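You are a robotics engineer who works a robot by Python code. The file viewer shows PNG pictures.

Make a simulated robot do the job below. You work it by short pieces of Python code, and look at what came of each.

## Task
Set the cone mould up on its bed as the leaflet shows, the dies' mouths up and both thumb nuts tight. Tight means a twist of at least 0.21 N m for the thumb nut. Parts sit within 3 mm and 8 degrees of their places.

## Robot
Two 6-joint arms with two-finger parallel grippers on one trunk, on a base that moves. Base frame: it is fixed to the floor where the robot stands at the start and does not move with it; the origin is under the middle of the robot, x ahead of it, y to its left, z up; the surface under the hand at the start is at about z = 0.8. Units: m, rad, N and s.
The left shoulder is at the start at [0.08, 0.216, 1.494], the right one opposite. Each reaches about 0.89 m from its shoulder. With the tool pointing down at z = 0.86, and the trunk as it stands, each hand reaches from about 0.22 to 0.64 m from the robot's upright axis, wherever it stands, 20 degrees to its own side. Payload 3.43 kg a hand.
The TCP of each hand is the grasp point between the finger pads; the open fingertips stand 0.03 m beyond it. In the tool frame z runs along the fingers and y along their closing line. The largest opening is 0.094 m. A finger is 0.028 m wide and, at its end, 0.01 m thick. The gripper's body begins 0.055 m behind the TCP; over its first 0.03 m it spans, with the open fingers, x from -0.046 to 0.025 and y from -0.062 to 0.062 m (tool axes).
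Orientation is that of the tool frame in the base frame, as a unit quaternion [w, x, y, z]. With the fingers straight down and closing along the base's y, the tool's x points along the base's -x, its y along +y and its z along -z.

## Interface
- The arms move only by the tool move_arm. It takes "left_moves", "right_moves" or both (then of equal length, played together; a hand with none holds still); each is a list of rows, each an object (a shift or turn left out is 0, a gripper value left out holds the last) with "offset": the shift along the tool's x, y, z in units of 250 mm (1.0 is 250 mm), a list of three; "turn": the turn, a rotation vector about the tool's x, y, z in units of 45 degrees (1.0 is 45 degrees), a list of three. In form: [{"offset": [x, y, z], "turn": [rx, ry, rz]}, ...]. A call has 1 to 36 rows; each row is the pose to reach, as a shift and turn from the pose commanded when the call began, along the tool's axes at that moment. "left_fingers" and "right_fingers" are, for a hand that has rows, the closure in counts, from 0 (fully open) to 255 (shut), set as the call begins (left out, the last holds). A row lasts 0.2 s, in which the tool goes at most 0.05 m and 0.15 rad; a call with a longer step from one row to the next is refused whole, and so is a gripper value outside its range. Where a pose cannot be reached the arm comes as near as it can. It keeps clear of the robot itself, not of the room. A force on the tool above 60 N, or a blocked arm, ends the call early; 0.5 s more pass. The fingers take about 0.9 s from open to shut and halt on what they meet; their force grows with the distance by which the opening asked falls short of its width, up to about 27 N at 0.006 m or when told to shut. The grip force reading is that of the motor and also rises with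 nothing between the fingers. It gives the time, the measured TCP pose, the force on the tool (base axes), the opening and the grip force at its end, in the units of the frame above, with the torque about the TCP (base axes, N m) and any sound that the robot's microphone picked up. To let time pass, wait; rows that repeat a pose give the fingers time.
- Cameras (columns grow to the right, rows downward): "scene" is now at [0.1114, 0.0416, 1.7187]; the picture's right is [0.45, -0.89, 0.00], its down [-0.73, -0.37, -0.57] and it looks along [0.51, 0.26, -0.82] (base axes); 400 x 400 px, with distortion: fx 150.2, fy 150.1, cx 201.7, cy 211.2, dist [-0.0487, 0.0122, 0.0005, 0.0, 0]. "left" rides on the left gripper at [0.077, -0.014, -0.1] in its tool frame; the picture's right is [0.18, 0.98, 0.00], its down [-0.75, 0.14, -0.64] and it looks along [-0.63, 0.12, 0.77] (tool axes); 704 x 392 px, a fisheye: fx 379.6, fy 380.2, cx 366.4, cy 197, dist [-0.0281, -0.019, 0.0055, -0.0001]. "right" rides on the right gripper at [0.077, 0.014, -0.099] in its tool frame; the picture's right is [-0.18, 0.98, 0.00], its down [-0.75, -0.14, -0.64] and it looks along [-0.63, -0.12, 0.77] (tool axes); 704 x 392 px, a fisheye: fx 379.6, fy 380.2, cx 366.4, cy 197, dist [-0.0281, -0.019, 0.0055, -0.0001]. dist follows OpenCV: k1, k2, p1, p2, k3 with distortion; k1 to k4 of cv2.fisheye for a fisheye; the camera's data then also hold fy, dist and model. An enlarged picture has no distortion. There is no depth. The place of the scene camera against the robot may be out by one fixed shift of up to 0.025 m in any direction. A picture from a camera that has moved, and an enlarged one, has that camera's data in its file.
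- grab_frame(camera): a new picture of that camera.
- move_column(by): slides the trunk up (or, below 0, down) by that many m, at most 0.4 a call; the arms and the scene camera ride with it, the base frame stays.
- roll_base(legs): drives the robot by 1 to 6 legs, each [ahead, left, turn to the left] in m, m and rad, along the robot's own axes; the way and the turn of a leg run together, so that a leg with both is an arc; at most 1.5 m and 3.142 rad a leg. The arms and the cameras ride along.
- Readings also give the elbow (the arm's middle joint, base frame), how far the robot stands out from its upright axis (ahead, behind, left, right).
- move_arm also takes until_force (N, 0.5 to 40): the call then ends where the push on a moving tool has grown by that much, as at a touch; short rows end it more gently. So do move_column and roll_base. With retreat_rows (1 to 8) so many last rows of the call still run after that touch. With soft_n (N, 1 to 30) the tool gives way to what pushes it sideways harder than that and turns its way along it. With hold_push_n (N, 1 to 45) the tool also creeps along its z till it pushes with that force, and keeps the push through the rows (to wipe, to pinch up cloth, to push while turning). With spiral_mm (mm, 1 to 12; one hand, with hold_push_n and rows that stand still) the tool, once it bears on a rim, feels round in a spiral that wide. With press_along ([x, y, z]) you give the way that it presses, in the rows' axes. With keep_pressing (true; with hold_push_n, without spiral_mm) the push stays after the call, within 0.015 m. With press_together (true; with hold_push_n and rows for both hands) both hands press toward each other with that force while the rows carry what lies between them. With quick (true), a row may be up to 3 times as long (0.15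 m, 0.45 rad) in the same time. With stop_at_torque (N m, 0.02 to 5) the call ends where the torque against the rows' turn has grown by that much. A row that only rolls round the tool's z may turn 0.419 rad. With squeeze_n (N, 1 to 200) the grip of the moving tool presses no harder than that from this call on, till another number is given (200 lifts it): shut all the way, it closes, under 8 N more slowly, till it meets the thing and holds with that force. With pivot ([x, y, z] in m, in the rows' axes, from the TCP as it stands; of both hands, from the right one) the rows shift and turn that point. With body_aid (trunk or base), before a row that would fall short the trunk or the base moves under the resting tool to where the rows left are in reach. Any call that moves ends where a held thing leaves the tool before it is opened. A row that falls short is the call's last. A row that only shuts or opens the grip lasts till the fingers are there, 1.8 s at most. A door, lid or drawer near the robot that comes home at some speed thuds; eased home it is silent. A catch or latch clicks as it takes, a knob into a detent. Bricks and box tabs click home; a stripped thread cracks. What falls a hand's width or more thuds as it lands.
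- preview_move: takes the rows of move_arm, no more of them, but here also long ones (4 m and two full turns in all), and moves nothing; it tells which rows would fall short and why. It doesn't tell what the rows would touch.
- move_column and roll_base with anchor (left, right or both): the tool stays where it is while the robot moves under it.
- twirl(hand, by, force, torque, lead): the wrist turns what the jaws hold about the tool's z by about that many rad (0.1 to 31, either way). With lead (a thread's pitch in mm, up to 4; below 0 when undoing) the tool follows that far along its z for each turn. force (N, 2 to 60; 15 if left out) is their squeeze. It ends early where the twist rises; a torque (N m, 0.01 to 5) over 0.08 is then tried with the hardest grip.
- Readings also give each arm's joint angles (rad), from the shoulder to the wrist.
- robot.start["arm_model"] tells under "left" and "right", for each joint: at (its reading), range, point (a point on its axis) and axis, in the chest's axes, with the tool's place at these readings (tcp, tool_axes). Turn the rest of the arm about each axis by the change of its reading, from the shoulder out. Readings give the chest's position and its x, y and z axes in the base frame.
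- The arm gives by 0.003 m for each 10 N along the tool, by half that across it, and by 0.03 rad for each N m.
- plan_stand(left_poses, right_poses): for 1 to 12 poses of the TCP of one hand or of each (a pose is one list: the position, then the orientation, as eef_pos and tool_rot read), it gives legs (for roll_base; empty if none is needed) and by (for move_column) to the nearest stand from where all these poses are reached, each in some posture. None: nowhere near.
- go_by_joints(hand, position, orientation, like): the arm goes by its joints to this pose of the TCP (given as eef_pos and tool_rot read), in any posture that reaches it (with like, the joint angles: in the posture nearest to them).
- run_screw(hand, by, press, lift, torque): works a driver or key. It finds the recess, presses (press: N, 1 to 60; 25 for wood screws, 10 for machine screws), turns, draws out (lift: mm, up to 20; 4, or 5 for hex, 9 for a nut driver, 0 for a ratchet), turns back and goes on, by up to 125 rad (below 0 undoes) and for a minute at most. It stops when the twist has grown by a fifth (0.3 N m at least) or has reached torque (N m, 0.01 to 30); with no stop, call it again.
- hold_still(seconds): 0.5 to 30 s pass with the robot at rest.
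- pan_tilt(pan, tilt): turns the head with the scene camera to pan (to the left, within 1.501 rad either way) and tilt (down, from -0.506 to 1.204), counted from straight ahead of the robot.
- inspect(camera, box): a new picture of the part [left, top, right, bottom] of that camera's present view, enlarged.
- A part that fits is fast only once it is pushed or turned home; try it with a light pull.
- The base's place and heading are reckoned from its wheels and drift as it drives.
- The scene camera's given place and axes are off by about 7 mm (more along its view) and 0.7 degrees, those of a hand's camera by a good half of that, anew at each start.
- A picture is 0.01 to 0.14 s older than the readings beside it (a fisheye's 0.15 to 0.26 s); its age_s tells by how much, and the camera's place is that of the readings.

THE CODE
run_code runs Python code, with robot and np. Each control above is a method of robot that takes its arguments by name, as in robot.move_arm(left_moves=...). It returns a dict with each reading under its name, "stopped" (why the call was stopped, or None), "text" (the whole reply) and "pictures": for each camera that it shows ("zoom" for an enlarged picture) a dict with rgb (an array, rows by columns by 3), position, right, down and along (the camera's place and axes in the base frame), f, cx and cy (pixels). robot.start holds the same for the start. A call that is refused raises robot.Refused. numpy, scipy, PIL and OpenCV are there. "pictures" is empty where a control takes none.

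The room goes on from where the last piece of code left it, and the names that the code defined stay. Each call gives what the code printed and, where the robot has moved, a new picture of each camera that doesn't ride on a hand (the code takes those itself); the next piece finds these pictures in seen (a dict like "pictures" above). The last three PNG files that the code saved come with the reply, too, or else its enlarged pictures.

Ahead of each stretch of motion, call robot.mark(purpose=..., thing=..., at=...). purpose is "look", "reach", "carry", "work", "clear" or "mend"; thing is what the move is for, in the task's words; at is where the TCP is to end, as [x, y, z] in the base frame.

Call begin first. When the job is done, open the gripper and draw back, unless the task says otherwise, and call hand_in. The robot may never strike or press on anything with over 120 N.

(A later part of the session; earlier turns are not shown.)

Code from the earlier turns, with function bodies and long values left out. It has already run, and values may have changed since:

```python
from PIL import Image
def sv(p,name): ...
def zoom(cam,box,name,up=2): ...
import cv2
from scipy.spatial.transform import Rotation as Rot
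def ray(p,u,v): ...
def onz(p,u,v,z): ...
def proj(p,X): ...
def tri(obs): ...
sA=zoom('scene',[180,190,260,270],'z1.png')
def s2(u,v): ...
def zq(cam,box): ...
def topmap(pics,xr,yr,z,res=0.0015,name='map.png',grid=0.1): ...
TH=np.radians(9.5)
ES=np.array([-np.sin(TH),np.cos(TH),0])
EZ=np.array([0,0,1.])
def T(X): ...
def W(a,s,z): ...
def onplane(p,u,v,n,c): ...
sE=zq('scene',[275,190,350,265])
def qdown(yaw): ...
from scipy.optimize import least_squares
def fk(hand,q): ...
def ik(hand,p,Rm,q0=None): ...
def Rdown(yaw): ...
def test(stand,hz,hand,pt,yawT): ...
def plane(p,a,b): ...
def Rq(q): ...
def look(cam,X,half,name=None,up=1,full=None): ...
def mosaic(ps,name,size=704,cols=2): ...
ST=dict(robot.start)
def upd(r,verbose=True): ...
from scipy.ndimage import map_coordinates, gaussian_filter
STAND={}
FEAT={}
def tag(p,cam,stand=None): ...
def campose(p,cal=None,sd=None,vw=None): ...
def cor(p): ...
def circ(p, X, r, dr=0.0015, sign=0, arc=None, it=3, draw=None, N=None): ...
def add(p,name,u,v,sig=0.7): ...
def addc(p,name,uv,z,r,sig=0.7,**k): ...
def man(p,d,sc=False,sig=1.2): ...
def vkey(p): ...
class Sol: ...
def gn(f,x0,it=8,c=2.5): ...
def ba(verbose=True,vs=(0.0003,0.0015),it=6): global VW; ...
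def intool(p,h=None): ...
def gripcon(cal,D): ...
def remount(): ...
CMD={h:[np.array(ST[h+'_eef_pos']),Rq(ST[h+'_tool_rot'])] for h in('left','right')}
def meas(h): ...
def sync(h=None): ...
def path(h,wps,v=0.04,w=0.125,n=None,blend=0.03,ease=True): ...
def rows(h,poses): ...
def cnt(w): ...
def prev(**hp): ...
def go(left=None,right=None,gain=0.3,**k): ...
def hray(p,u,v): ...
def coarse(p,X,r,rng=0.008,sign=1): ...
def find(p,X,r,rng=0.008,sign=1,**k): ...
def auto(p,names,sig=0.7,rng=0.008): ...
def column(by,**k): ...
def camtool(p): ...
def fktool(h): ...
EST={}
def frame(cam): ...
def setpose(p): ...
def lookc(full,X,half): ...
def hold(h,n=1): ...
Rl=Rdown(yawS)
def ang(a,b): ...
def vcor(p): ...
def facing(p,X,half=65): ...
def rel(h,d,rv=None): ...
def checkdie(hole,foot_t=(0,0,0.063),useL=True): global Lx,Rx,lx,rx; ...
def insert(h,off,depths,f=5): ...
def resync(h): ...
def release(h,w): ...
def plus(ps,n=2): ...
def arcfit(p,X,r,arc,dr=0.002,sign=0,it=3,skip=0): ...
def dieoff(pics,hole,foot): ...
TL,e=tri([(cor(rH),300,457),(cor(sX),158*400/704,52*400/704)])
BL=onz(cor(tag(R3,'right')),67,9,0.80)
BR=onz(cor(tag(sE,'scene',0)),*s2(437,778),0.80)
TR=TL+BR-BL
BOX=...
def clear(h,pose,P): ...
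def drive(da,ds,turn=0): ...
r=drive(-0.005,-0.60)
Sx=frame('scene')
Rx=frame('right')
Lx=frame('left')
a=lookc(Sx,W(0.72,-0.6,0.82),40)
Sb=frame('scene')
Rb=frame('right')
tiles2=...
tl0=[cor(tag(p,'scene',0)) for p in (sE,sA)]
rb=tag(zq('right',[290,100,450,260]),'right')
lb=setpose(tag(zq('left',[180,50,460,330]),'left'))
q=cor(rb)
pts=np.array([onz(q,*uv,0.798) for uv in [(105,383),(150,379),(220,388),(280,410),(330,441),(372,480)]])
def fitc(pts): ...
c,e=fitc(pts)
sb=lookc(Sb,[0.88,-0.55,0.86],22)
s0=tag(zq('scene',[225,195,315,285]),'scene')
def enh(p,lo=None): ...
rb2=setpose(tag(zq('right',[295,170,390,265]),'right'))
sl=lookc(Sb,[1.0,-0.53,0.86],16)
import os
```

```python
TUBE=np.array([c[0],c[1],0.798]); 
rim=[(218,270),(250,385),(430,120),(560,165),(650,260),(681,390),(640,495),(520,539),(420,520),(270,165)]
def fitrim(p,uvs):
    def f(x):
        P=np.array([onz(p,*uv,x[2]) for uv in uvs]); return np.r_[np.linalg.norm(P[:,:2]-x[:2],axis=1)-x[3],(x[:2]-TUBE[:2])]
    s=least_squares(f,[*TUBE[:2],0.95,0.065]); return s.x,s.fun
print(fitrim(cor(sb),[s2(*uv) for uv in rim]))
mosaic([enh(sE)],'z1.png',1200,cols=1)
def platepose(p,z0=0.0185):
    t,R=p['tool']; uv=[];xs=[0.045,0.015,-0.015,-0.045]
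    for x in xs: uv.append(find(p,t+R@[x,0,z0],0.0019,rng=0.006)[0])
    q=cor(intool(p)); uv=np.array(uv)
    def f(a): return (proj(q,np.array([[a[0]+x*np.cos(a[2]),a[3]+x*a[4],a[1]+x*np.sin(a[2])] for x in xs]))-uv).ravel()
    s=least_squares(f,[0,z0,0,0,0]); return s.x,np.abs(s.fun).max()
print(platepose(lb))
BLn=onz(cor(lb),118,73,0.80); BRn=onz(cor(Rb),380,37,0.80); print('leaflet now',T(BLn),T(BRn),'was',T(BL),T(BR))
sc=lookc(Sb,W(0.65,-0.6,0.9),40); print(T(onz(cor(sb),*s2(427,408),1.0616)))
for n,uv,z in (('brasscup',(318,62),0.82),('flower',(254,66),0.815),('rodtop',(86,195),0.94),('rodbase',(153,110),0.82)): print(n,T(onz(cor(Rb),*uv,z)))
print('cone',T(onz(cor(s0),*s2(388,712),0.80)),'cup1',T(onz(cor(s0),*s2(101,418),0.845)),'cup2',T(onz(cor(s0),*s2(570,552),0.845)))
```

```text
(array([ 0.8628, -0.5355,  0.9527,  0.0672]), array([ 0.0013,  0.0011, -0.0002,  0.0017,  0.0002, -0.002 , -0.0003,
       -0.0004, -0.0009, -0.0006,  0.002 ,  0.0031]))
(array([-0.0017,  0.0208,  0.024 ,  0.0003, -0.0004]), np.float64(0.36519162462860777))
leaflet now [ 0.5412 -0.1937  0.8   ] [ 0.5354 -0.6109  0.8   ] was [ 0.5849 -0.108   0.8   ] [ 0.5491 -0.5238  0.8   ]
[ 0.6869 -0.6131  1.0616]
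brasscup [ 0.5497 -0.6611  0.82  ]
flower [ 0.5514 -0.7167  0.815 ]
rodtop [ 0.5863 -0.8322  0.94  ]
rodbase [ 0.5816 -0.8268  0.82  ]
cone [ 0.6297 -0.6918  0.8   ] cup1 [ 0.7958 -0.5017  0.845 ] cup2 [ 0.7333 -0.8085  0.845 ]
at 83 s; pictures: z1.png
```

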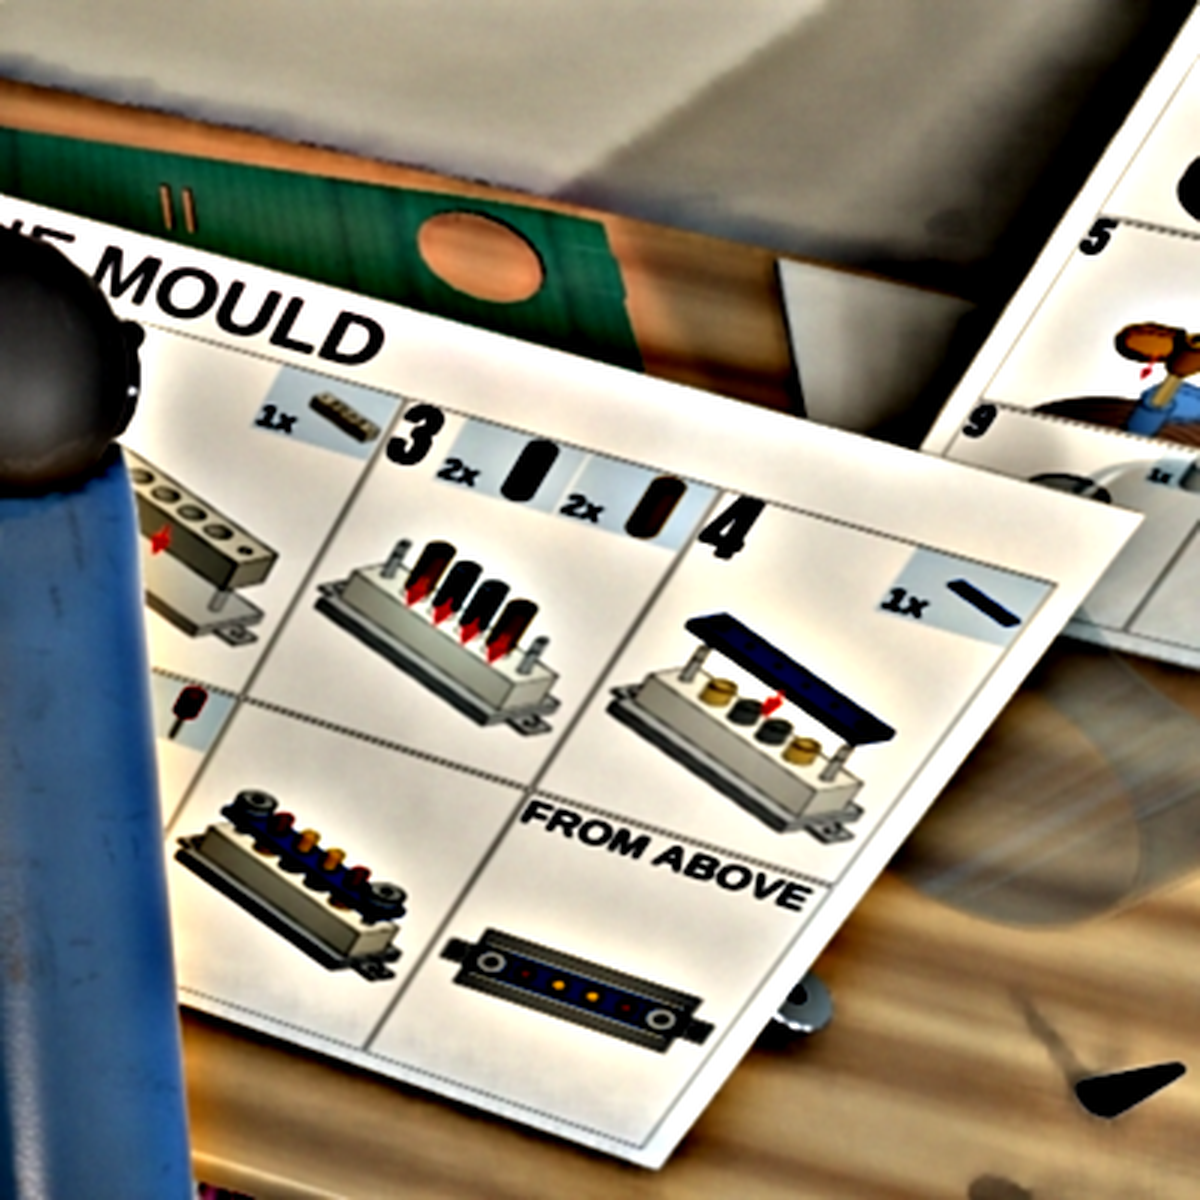

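```python
P=np.array([onz(cor(sE),u/3-0.33,v/3-0.33,0.798) for u,v in [(915,860),(960,900),(1010,923),(1055,930),(1100,920),(1135,880),(1135,835),(1100,775),(1040,722),(1015,710)]]); c0,e=fitc(P); print('tube at start',c0,T([c0[0],c0[1],0]),e,'cone at start',T(onz(cor(sE),1100/3,1095/3,0.8)))
def ck(h,ps,P=None):
    r=robot.preview_move(**{h+'_moves':rows(h,ps)}); return r['text']
def leafpts(BLx,BRx):
    u_=(BRx-BLx)/np.linalg.norm(BRx-BLx); n=np.cross(EZ,u_); up=0.148*n+0.262*EZ
    return np.array([BLx+u*(BRx-BLx)+v*up+w*n for u in np.r_[0,0.01,0.03,np.linspace(0.06,0.94,40),0.97,0.99,1] for v in np.linspace(0,1,60) for w in (0,0.006)])
LEAFn=leafpts(BLn,BRn); LEAFr=leafpts(BLn+W(0.01,0.087,0),BRn+W(0.02,0.087,0))
CMD['left']=list(EST['left']);CMD['right']=list(EST['right'])
# left hand at the tube's rim; phi = where on the rim (table frame)
for phi in (180,150,120):
    dr_=W(np.cos(np.radians(phi)),np.sin(np.radians(phi)),0); g=TUBE+0.064*dr_; g[2]=0.955
    Rg=Rdown(TH+np.radians(phi-270)); print(phi,T(g),*clear('left',(g,Rg),LEAFr),ck('left',[(g+[0,0,0.1],Rg),(g,Rg)]))
for pt,yw in (((0.85,-0.42,1.07),-90),((0.80,-0.40,1.07),-90),((0.6,-0.45,1.05),-90),((0.6,-0.3,1.04),-90),((0.58,-0.1,1.03),-90),((0.7,-0.1,1.11),-90),((0.8,-0.2,1.11),-90),((0.8,-0.5,1.11),-90),((0.69,0.06,0.83),-90),((0.627,-0.622,0.835),-90)):
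    ps=(W(*pt),Rdown(TH+np.radians(yw))); print(pt,*clear('left',ps,LEAFr),ck('left',[ps]))
```

```text
tube at start [ 0.8571 -0.5447  0.0543] [ 0.7554 -0.6787  0.    ] 0.00270049112834541 cone at start [ 0.6304 -0.6926  0.8   ]
180 [ 0.6961 -0.6733  0.955 ] [0.1225 0.1132 0.1343 0.0339 0.0966] 9.853331138479004e-11 every row is in reach
150 [ 0.7046 -0.6413  0.955 ] [0.0698 0.0695 0.0847 0.0114 0.0782] 5.7487231031819393e-11 every row is in reach
120 [ 0.7281 -0.6178  0.955 ] [0.0432 0.0569 0.064  0.0597 0.0656] 2.8520616268920164e-15 every row is in reach
(0.85, -0.42, 1.07) [0.1117 0.1712 0.1015 0.1395 0.0991] 0.0008658723988720912 left hand would fall short: row 1 (row 1: joint 5 at its end (1 is at the shoulder); short by 0.178 m and 0.017 rad; another posture of the arm reaches the last pose; with body_aid the robot looks for a place from which the rows are in reach)
(0.8, -0.4, 1.07) [0.076  0.1473 0.0517 0.1068 0.0996] 0.017478683027472675 left hand would fall short: row 1 (row 1: joint 5 at its end (1 is at the shoulder); short by 0.157 m and 0.017 rad; no clear posture reaches the last pose from here; it does with the base -0.071 m ahead and 0.071 to the left; it does with the tool turned by [0.209, -0.157, 0.0] rad about the base axes; with body_aid the robot looks for a place from which the rows are in reach)
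(0.6, -0.45, 1.05) [0.0685 0.1334 0.0338 0.1164 0.1634] 0.016727088508951136 left hand would fall short: row 1 (row 1: joint 5 at its end (1 is at the shoulder); short by 0.088 m and 0.0 rad; no clear posture reaches the last pose from here; it does with the base -0.141 m ahead and 0.141 to the left; it does with the tool turned by [0.035, -0.262, 0.0] rad about the base axes; with body_aid the robot looks for a place from which the rows are in reach)
(0.6, -0.3, 1.04) [0.0615 0.1239 0.0276 0.109  0.1631] 8.748360837239118e-10 every row is in reach
(0.58, -0.1, 1.03) [0.0724 0.126  0.0385 0.1435 0.1641] 2.5197321952622525e-11 left hand would fall short: row 1 (row 1: the arm would meet the robot's body; short by 0.107 m and 0.035 rad; no clear posture reaches the last pose from here; it does with the base -0.071 m ahead and 0.071 to the left; it does with the tool turned by [0.524, 0.087, 0.0] rad about the base axes; with body_aid the robot looks for a place from which the rows are in reach)
(0.7, -0.1, 1.11) [0.103  0.178  0.018  0.1471 0.1565] 0.05689291195894845 left hand would fall short: row 1 (row 1: joint 5 at its end (1 is at the shoulder); short by 0.088 m and 0.035 rad; no clear posture reaches the last pose from here; it does with the base -0.3 m ahead and 0.0 to the left; it does with the tool turned by [0.035, -0.262, 0.0] rad about the base axes; with body_aid the robot looks for a place from which the rows are in reach)
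(0.8, -0.2, 1.11) [0.1122 0.1859 0.0566 0.1423 0.1104] 0.05576860100869789 left hand would fall short: row 1 (row 1: joint 5 at its end (1 is at the shoulder); short by 0.13 m and 0.017 rad; no clear posture reaches the last pose from here; it does with the base -0.2 m ahead and 0.0 to the left; it does with the tool turned by [0.035, -0.262, 0.0] rad about the base axes; with body_aid the robot looks for a place from which the rows are in reach)
(0.8, -0.5, 1.11) [0.1111 0.1851 0.0538 0.141  0.1164] 0.027088259952379016 left hand would fall short: row 1 (row 1: joint 5 at its end (1 is at the shoulder); short by 0.279 m and 0.017 rad; no clear posture reaches the last pose from here; it does with the base -0.071 m ahead and 0.071 to the left; it does with the tool turned by [0.035, -0.262, 0.0] rad about the base axes; with body_aid the robot looks for a place from which the rows are in reach)
(0.69, 0.06, 0.83) [0.1197 0.1253 0.155  0.218  0.074 ] 4.230891237699883e-11 left hand would fall short: row 1 (row 1: the arm would meet the robot's body; short by 0.27 m and 0.017 rad; another posture of the arm reaches the last pose; with body_aid the robot looks for a place from which the rows are in reach)
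(0.627, -0.622, 0.835) [ 0.0706  0.059   0.0824 -0.0098  0.0548] 2.0919725406133485e-14 every row is in reach
at 83 s; pictures: scene
```

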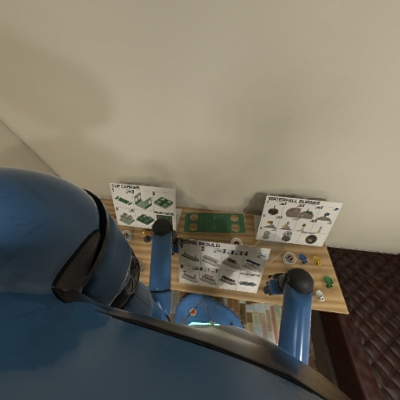

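```python
_go=go
def go(left=None,right=None,**k):
    hp={h:ps for h,ps in(('left',left),('right',right)) if ps}
    pv=robot.preview_move(**{h+'_moves':rows(h,ps) for h,ps in hp.items()})
    assert 'every row is in reach' in pv, pv['text']
    r=_go(left=left,right=right,**k)
    assert not any('out of reach' in a for a in r), 'fell short'
    return r
print(T(CMD['left'][0]),ST['left_joint angles'],T(CMD['right'][0]),Rot.from_matrix(CMD['right'][1]@Rdown(TH).T).as_rotvec())
p=CMD['left'][0]; Rset=Rl@Rot.from_rotvec([0,0.024,0]).as_matrix(); print('plate axis when set',Rset@[np.cos(0.024),0,np.sin(0.024)])
for tgt_ in ((0.70,0.04),(0.715,0.04),(0.73,0.03)):
    pl=path('left',[(p+W(0.03,0.05,0),None),(p+W(0.06,0.16,-0.02),Rset),(W(*tgt_,0.89),Rset),(W(*tgt_,0.8298),Rset)],v=0.025,blend=0.025)
    print(tgt_,len(pl),ck('left',pl))
for a in pl: print(T(a[0]),*clear('left',a,LEAFn))
sd=lookc(Sb,FEAT['SR'],35); mosaic([sd,sc],'z1.png')
```

```text
[ 0.6662 -0.1541  0.9985] [0.501, -0.325, 0.0, 2.213, -0.003, -1.89, -1.74] [ 0.5285 -0.6251  1.0033] [-0.0061 -0.0046  0.1716]
plate axis when set [-0.1476  0.9891  0.    ]
(0.7, 0.04) 16 every row is in reach
(0.715, 0.04) 16 every row is in reach
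(0.73, 0.03) 16 every row is in reach
[ 0.6692 -0.1491  0.9985] [0.     0.0664 0.0298 0.1078 0.103 ] 6.624131135929469e-15
[ 0.6782 -0.1341  0.9985] [0.0149 0.0694 0.045  0.1202 0.1049] 1.7582625953717597e-10
[ 0.6897 -0.114   0.9981] [0.0354 0.0777 0.0655 0.1381 0.1077] 1.6742064325824952e-15
[ 0.6987 -0.0929  0.9961] [0.0566 0.0892 0.0867 0.1575 0.1106] 4.0531090248109117e-13
[ 0.7052 -0.071   0.9924] [0.0784 0.1031 0.1086 0.1779 0.114 ] 1.7124186721384756e-11
[ 0.7113 -0.0488  0.9884] [0.1003 0.1194 0.1307 0.1986 0.1179] 3.2794584553117205e-10
[ 0.7173 -0.0267  0.9844] [0.1221 0.1373 0.1527 0.2197 0.1221] 3.4679712017978307e-09
[ 0.7229 -0.006   0.9788] [0.1425 0.1545 0.1732 0.2394 0.1256] 3.9881751444266655e-15
[0.7263 0.008  0.9653] [0.156  0.1644 0.1874 0.2522 0.1257] 1.3970520505945345e-13
[0.7277 0.0152 0.9442] [0.1627 0.1689 0.1956 0.2592 0.1227] 1.3169524503505313e-12
[0.7286 0.0214 0.9218] [0.1687 0.1743 0.2033 0.2662 0.1199] 1.4069818132165751e-11
[0.7295 0.0268 0.8992] [0.1742 0.1793 0.2109 0.273  0.1178] 1.6913858844909772e-10
[0.7299 0.0296 0.8763] [0.1775 0.1816 0.2165 0.2775 0.1154] 1.7984131929537602e-09
[0.73   0.03   0.8531] [0.179  0.1815 0.2201 0.28   0.1124] 1.7480502880493445e-08
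[0.73   0.03   0.8356] [0.1804 0.1816 0.2229 0.2818 0.1102] 5.695679334144025e-14
[0.73   0.03   0.8298] [0.1809 0.1817 0.2239 0.2825 0.1096] 2.0468370234956683e-13
at 83 s; pictures: scene, z1.png
```

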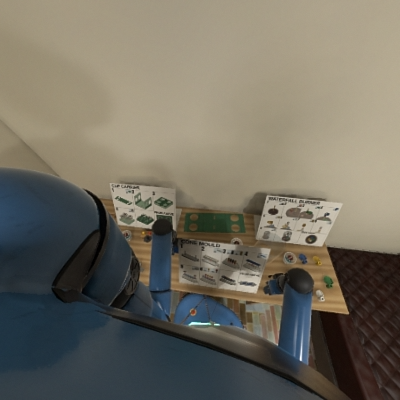

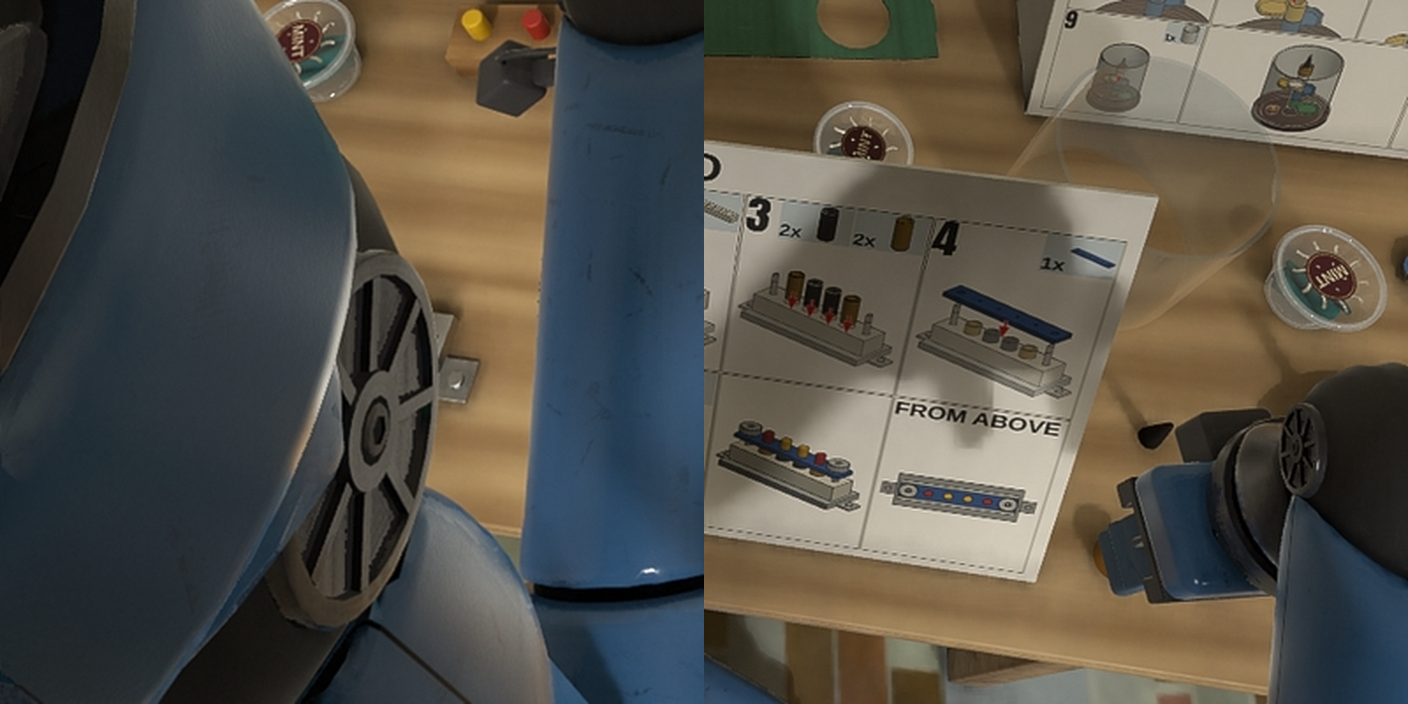

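```python
robot.mark(purpose='mend',thing='blue pin plate, laid by the bed to free the left hand',at=W(0.70,0.04,0.8298).tolist())
pl=plus(path('left',[(p+W(0.03,0.05,0),None),(p+W(0.055,0.16,-0.02),Rset),(W(0.70,0.04,0.89),Rset),(W(0.70,0.04,0.8295),Rset)],v=0.025,blend=0.025),1)
r=go(left=pl)
release('left',0.056)
p=CMD['left'][0]
pl=plus(path('left',[(np.r_[p[:2],0.90],Rl),(W(0.80,-0.01,1.03),Rl),(W(0.83,-0.25,1.035),Rl)],n=16,blend=0.03))
Rpush=Rot.from_rotvec(-ES*np.radians(25)).as_matrix()@Rdown(TH); print('tool z',T(Rpush[:,2]))
ct=W(0.595,-0.647,0.90); p0=ct-0.016*Rpush[:,2]
pr=plus(path('right',[(p0+W(-0.03,-0.005,0.04),Rpush),(p0,Rpush)],n=16,blend=0.02))
print(min(clear('left',a,LEAFn)[0].min() for a in pl),ck('left',pl),ck('right',pr))
BOXo=list(BOX); BOX[2]=((-0.016,-0.018,-0.055),(0.016,0.018,0.03))
for a in pr[::3]+[(p0+W(0.012,0.112,0),Rpush)]: print(T(a[0]),*clear('right',a,LEAFn))
BOX[:]=BOXo
```

```text
t 86.2 stopped: None chest z 1.4959 {"left joints allow a turn about the tool's z of": [0.698, -5.236]}
  left [0.6849 0.1553 0.8297] err mm [1.1 0.3 0.2] mrad [-3. -1.  2.] F [0.1, 0.7, 0.1] M [0.0, 0.02, 0.02] open 0.0316 grip 26.9
t 87.4 stopped: None chest z 1.4958 {'left_mean force': [0.36, 0.36, 0.38], 'right_mean force': [-0.05, 0.01, 0.05], "left joints allow a turn about the tool's z of": [0.698, -5.236]}
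  left [0.6848 0.1552 0.8297] err mm [0.7 0.1 0.1] mrad [-2. -0.  4.] F [0.3, 0.6, 0.7] M [-0.03, 0.0, 0.01] open 0.0558 grip 0.1
tool z [ 0.4226 -0.     -0.9063]
0.07672321733891374 every row is in reach every row is in reach
[ 0.5292 -0.6258  1.0022] [0.0931 0.1357 0.0769 0.1998 0.1682] 3.883795894975426e-09
[ 0.537  -0.6328  0.9893] [0.0891 0.1386 0.0626 0.1919 0.1713] 3.9300888397910614e-09
[ 0.5456 -0.6405  0.9753] [0.0837 0.14   0.047  0.1812 0.1754] 3.63320846275506e-12
[ 0.5541 -0.6482  0.9613] [0.0775 0.1395 0.0349 0.1683 0.1793] 2.7531585162966707e-09
[ 0.5713 -0.6498  0.9371] [0.0543 0.1187 0.0201 0.1413 0.1604] 1.5632454844987003e-15
[ 0.5882 -0.647   0.9145] [0.0283 0.0928 0.0171 0.1153 0.1344] 5.11690564134971e-15
[ 0.6002 -0.535   0.9145] [0.0184 0.0828 0.     0.1044 0.1216] 1.466088384102278e-10
at 87 s; pictures: scene
```

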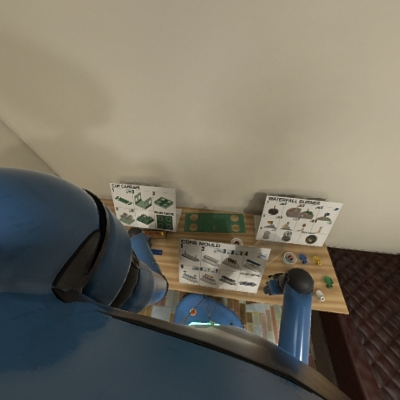

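```python
robot.mark(purpose='mend',thing='leaflet stand, back to its place',at=(p0+W(0.012,0.112,0)).tolist())
r=go(left=pl,right=pr,right_fingers=255)
Rx=frame('right');Lx=frame('left');Sx=frame('scene'); Image.fromarray(np.hstack([Lx['rgb'],Rx['rgb']])).save('z1.png')
mosaic([lookc(Sx,W(0.66,-0.03,0.8),40),lookc(Sx,W(0.62,-0.6,0.88),35)],'z2.png')
```

```text
t 91.1 stopped: None chest z 1.4958 {'left_mean force': [0.17, -0.17, -0.04], 'right_mean force': [-0.26, -0.01, -0.14], "left joints allow a turn about the tool's z of": [1.571, -4.363], "right joints allow a turn about the tool's z of": [3.142, -2.618]}
  left [ 0.8584 -0.1091  1.0344] err mm [-1.5  0.5 -0.6] mrad [ 6. -2.  2.] F [-0.3, -0.2, 0.4] M [-0.01, -0.01, 0.02] open 0.0557 grip 0.2
  right [ 0.6862 -0.5394  0.9152] err mm [-0.8  1.6  0.7] mrad [-3. -1. -4.] F [-0.1, 0.6, -0.1] M [-0.02, 0.03, 0.03] open 0.0 grip 21.1
at 91 s; pictures: scene, z1.png, z2.png
```

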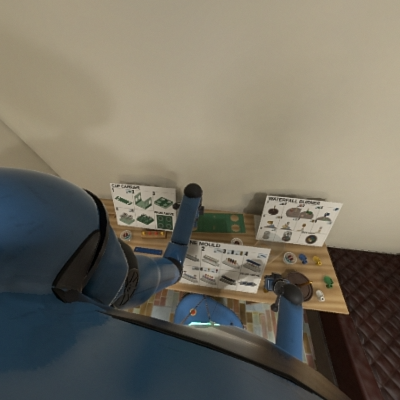

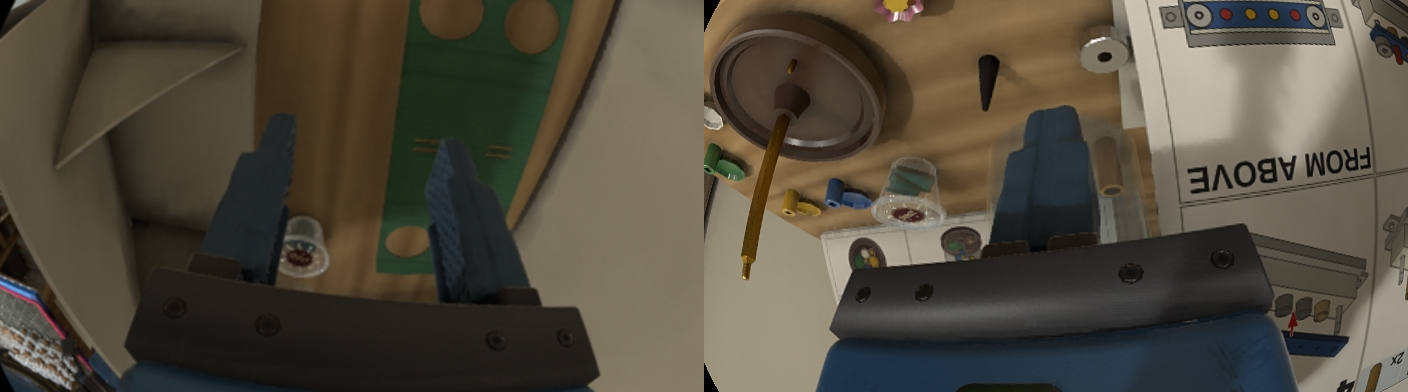

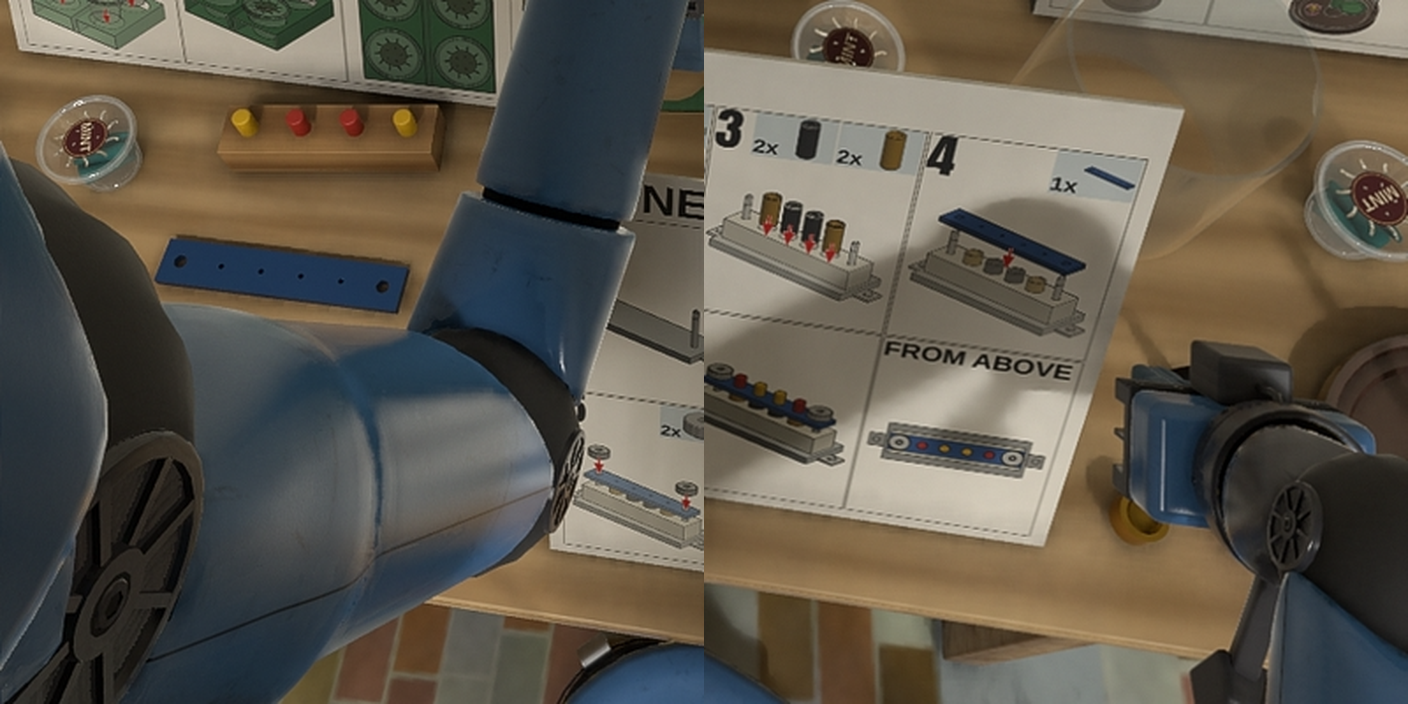

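```python
u_=(BRn-BLn)/np.linalg.norm(BRn-BLn); up=0.148*np.cross(EZ,u_)+0.262*EZ
print(proj(cor(Rx),[BRn+v*up for v in (0.2,0.35,0.5)]))
rc=lookc(Rx,W(0.746,-0.632,0.83),40); rd=lookc(Rx,W(0.627,-0.622,0.815),45)
w1=find(rd,W(0.627,-0.622,0.815),0.0045)[0]; w2=find(rb,W(0.627,-0.622,0.815),0.0045)[0]; NUT2,e=tri([(cor(rd),*w1),(cor(rb),*w2)]); print('nut2',T(NUT2),e)
w,G2,rr,res=find(rc,W(0.746,-0.632,0.8457),0.0069); print('die',T(G2),rr,res)
CMD['right']=list(EST['right'])
r=go(right=path('right',[(p0+W(0.012,0.113,0),Rpush)],v=0.005,ease=False),until_force=12)
Sx=frame('scene');Rx=frame('right'); a=lookc(Sx,W(0.62,-0.35,0.88),60); mosaic([a,lookc(Sx,W(0.72,-0.62,0.84),25)],'z1.png',800); sv(Rx,'z2.png'); mosaic([rc,rd],'z3.png')
```

```text
[[417.0017   6.2937]
 [436.7834 113.6927]
 [452.5727 230.829 ]]
nut2 [ 0.6204 -0.6209  0.8252] [0.0008, 0.0008]
die [ 0.7501 -0.6293  0.8457] 0.007004655382628757 0.019477165212253983
t 96.1 stopped: None chest z 1.4958 {"right joints allow a turn about the tool's z of": [2.618, -3.142]}
  right [ 0.6799 -0.4294  0.9151] err mm [-0.2 -1.8  0.6] mrad [-2. -1.  2.] F [0.2, -1.5, 0.1] M [0.03, 0.0, -0.02] open 0.0 grip 21.6
at 96 s; pictures: scene, z1.png, z2.png, z3.png
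```

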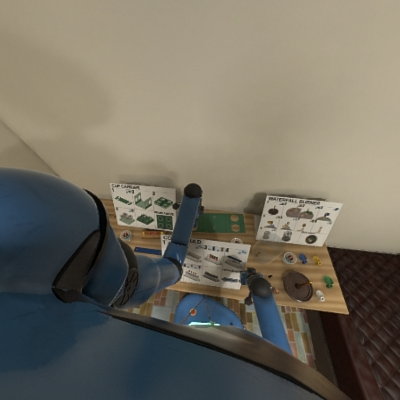

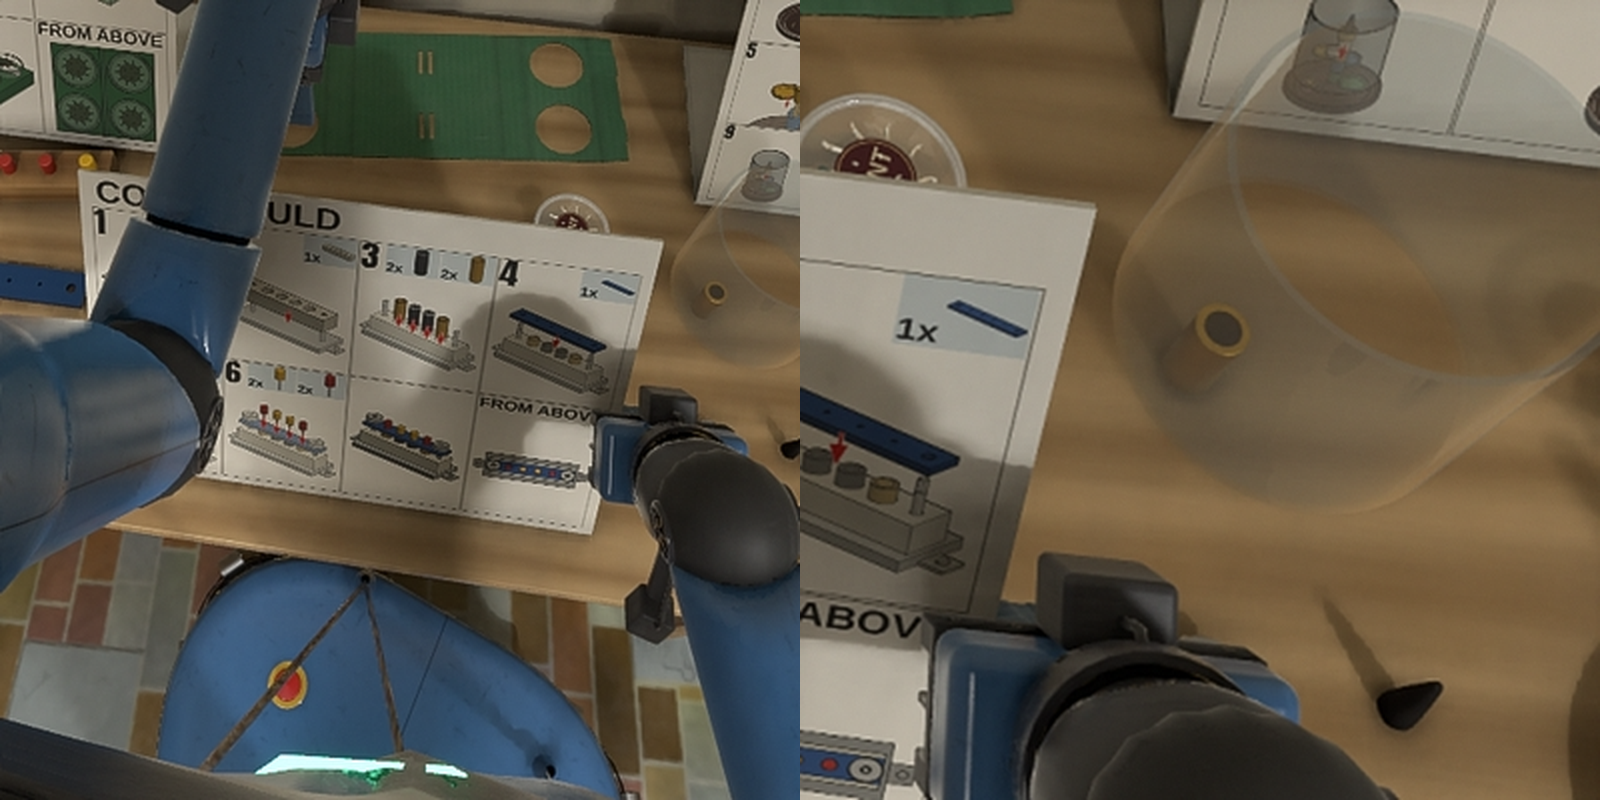

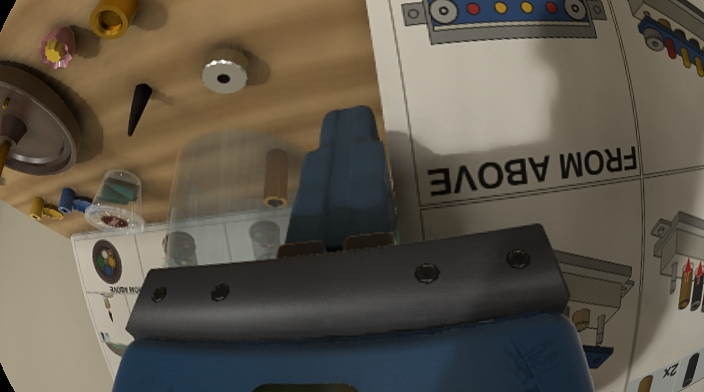

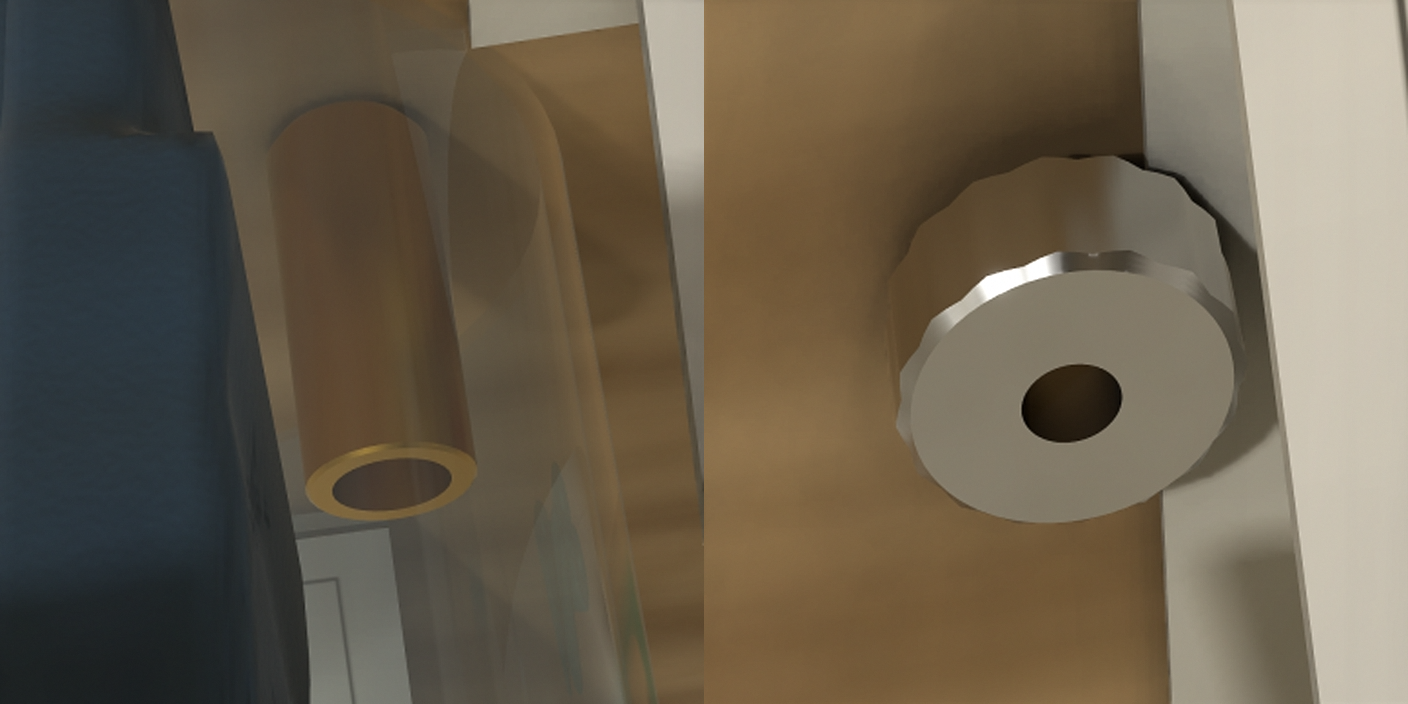

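```python
q=cor(a); BRr=onz(q,*s2(591,533),0.80); TRr=onz(q,*s2(663,241),1.0616); TLr=onz(q,*s2(78,170),1.0616); BLr=BRr+TLr-TRr
print('now BL,BR,TL,TR',T(BLr),T(BRr),T(TLr),T(TRr)); print('was',T(BL),T(BR),T(TL),T(TR))
LEAF=leafpts(BLr,BRr)
re_=lookc(Rx,W(0.627,-0.622,0.815),45); w3=find(re_,W(0.625,-0.622,0.819),0.0045)[0]; NUT2,e=tri([(cor(rd),*w1),(cor(rb),*w2),(cor(re_),*w3)]); print('nut2',T(NUT2),e)
se=lookc(Sx,W(0.72,-0.62,0.84),25); rf=lookc(Rx,G2,40); print('die',T(find(se,G2,0.0069)[1]),T(find(rf,G2,0.0069)[1]))
P=np.array([onz(cor(se),*s2(*uv),0.798) for uv in [(313,310),(335,400),(400,475),(480,510),(560,505),(330,235),(390,190)]]); c1,e=fitc(P); print('tube',c1,e,TUBE)
CMD['left']=list(EST['left']);CMD['right']=list(EST['right'])
dr_=W(np.cos(np.radians(120)),np.sin(np.radians(120)),0); gt=TUBE+0.065*dr_; gt[2]=0.951; Rt=Rdown(TH+np.radians(-150))
pl=plus(path('left',[(W(0.83,-0.50,1.035),Rdown(TH+np.radians(-135))),(gt+W(0.03,0.0,0.075),Rt),(gt+[0,0,0.05],Rt)],n=14,blend=0.04))
p=CMD['right'][0]
pr=plus(path('right',[(p+W(-0.015,-0.05,0.01),None),(W(0.55,-0.66,0.985),Rdown(TH))],n=14,blend=0.02))
for x,y in zip(pl,pr): print(T(x[0]),clear('left',x,LEAF)[0].min().round(3),T(y[0]),clear('right',y,LEAF)[0].round(3))
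print(ck('left',pl+[(gt,Rt),(gt+[0,0,0.085],Rt),(W(0.828,-0.445,1.038),Rt)]),ck('right',pr))
```

```text
now BL,BR,TL,TR [ 0.5562 -0.0993  0.8   ] [ 0.5459 -0.5201  0.8   ] [ 0.7061 -0.1032  1.0616] [ 0.6958 -0.524   1.0616]
was [ 0.5849 -0.108   0.8   ] [ 0.5491 -0.5238  0.8   ] [ 0.7308 -0.1204  1.0616] [ 0.695  -0.5362  1.0616]
nut2 [ 0.6304 -0.6203  0.8128] [0.0016, 0.0025, 0.0011]
die [ 0.7465 -0.6293  0.8457] [ 0.7485 -0.6278  0.8457]
tube [ 0.8622 -0.5324  0.0664] 0.0015577302124179515 [ 0.8608 -0.5386  0.798 ]
[ 0.8283 -0.2587  1.0348] 0.077 [ 0.5987 -0.5397  0.9162] [0.029 0.094 0.    0.115 0.133]
[ 0.8285 -0.2854  1.0348] 0.075 [ 0.5953 -0.551   0.9184] [0.033 0.098 0.    0.12  0.138]
[ 0.8287 -0.321   1.0349] 0.072 [ 0.5908 -0.5661  0.9215] [0.039 0.103 0.004 0.127 0.146]
[ 0.829  -0.3566  1.0349] 0.07 [ 0.5863 -0.58    0.9251] [0.045 0.11  0.018 0.136 0.155]
[ 0.8292 -0.3922  1.0349] 0.068 [ 0.5821 -0.5914  0.9304] [0.052 0.115 0.03  0.145 0.161]
[ 0.8295 -0.4277  1.0349] 0.068 [ 0.5781 -0.6003  0.937 ] [0.059 0.118 0.039 0.154 0.164]
[ 0.8297 -0.4633  1.035 ] 0.068 [ 0.5741 -0.6088  0.9438] [0.066 0.122 0.049 0.163 0.167]
[ 0.8249 -0.4975  1.0344] 0.063 [ 0.57   -0.6174  0.9507] [0.074 0.126 0.059 0.172 0.17 ]
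[ 0.8117 -0.5293  1.0327] 0.052 [ 0.566  -0.6259  0.9576] [0.082 0.131 0.07  0.181 0.174]
[ 0.7932 -0.5595  1.0304] 0.043 [ 0.562  -0.6344  0.9644] [0.09  0.136 0.081 0.189 0.177]
[ 0.7744 -0.5893  1.0279] 0.051 [ 0.558  -0.6429  0.9713] [0.098 0.141 0.092 0.197 0.181]
[ 0.7529 -0.6098  1.0189] 0.053 [ 0.554  -0.6515  0.9781] [0.107 0.146 0.103 0.205 0.185]
[ 0.7343 -0.6164  1.0063] 0.048 [ 0.551  -0.6579  0.9833] [0.113 0.15  0.112 0.211 0.189]
[ 0.7276 -0.617   1.001 ] 0.046 [ 0.55  -0.66   0.985] [0.115 0.151 0.114 0.213 0.19 ]
[ 0.7276 -0.617   1.001 ] 0.046 [ 0.55  -0.66   0.985] [0.115 0.151 0.114 0.213 0.19 ]
[ 0.7276 -0.617   1.001 ] 0.046 [ 0.55  -0.66   0.985] [0.115 0.151 0.114 0.213 0.19 ]
every row is in reach every row is in reach
at 96 s; pictures: scene, 297_zoom.png, 298_zoom.png, 299_zoom.png
```

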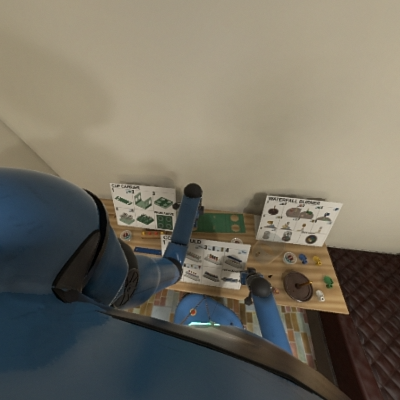

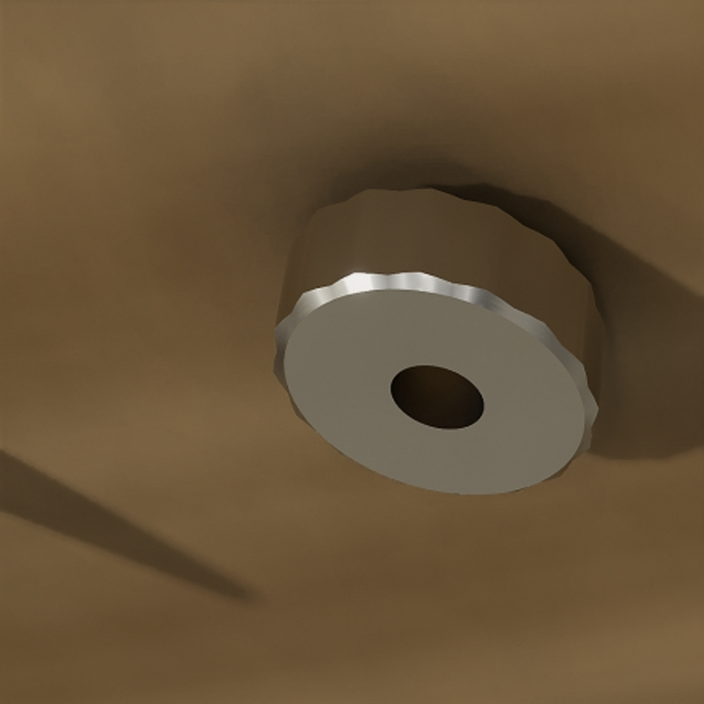

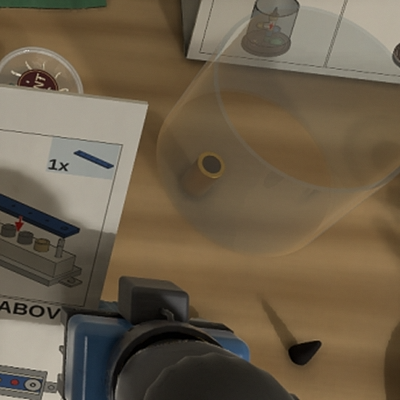

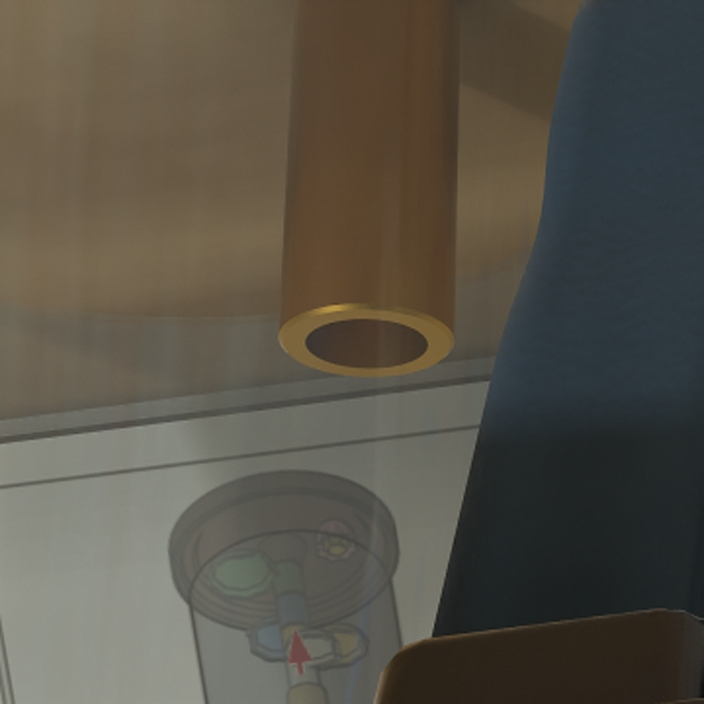

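```python
robot.mark(purpose='reach',thing='glass tube standing over the second brass die',at=gt.tolist())
r=go(left=pl,right=pr,left_fingers=cnt(0.04))
Rx=frame('right');Lx=frame('left');Sx=frame('scene'); Image.fromarray(np.hstack([Lx['rgb'],Rx['rgb']])).save('z1.png')
lt=setpose(tag(zq('left',[300,0,690,390]),'left')); mosaic([enh(lt),enh(lookc(Sx,W(0.72,-0.66,0.86),30))],'z2.png')
an=np.radians(np.arange(0,360,6)); im=enh(lt)
for z in (0.798,0.953):
    for w in proj(cor(lt),np.stack([TUBE[0]+0.066*np.cos(an),TUBE[1]+0.066*np.sin(an),z+0*an],1)): cv2.circle(im,(int(w[0]),int(w[1])),1,(0,255,0),-1)
Image.fromarray(im).save('z3.png')
```

```text
t 99.4 stopped: None chest z 1.4946 {'left_mean force': [-0.05, -0.21, -0.49], 'right_mean force': [-0.37, 0.11, 0.13], "left joints allow a turn about the tool's z of": [1.222, -4.538], "right joints allow a turn about the tool's z of": [3.142, -2.618]}
  left [ 0.8217 -0.4892  1.0036] err mm [ 2.3 -0.8  2.6] mrad [-6. -0.  0.] F [-0.1, 0.1, 0.4] M [0.0, 0.02, -0.01] open 0.0397 grip 0.0
  right [ 0.6527 -0.56    0.9842] err mm [ 1.3  0.2 -0.8] mrad [ 4. -2.  2.] F [-0.5, -0.5, -0.4] M [0.0, 0.0, -0.01] open 0.0 grip 21.7
at 99 s; pictures: scene, z1.png, z2.png, z3.png
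```

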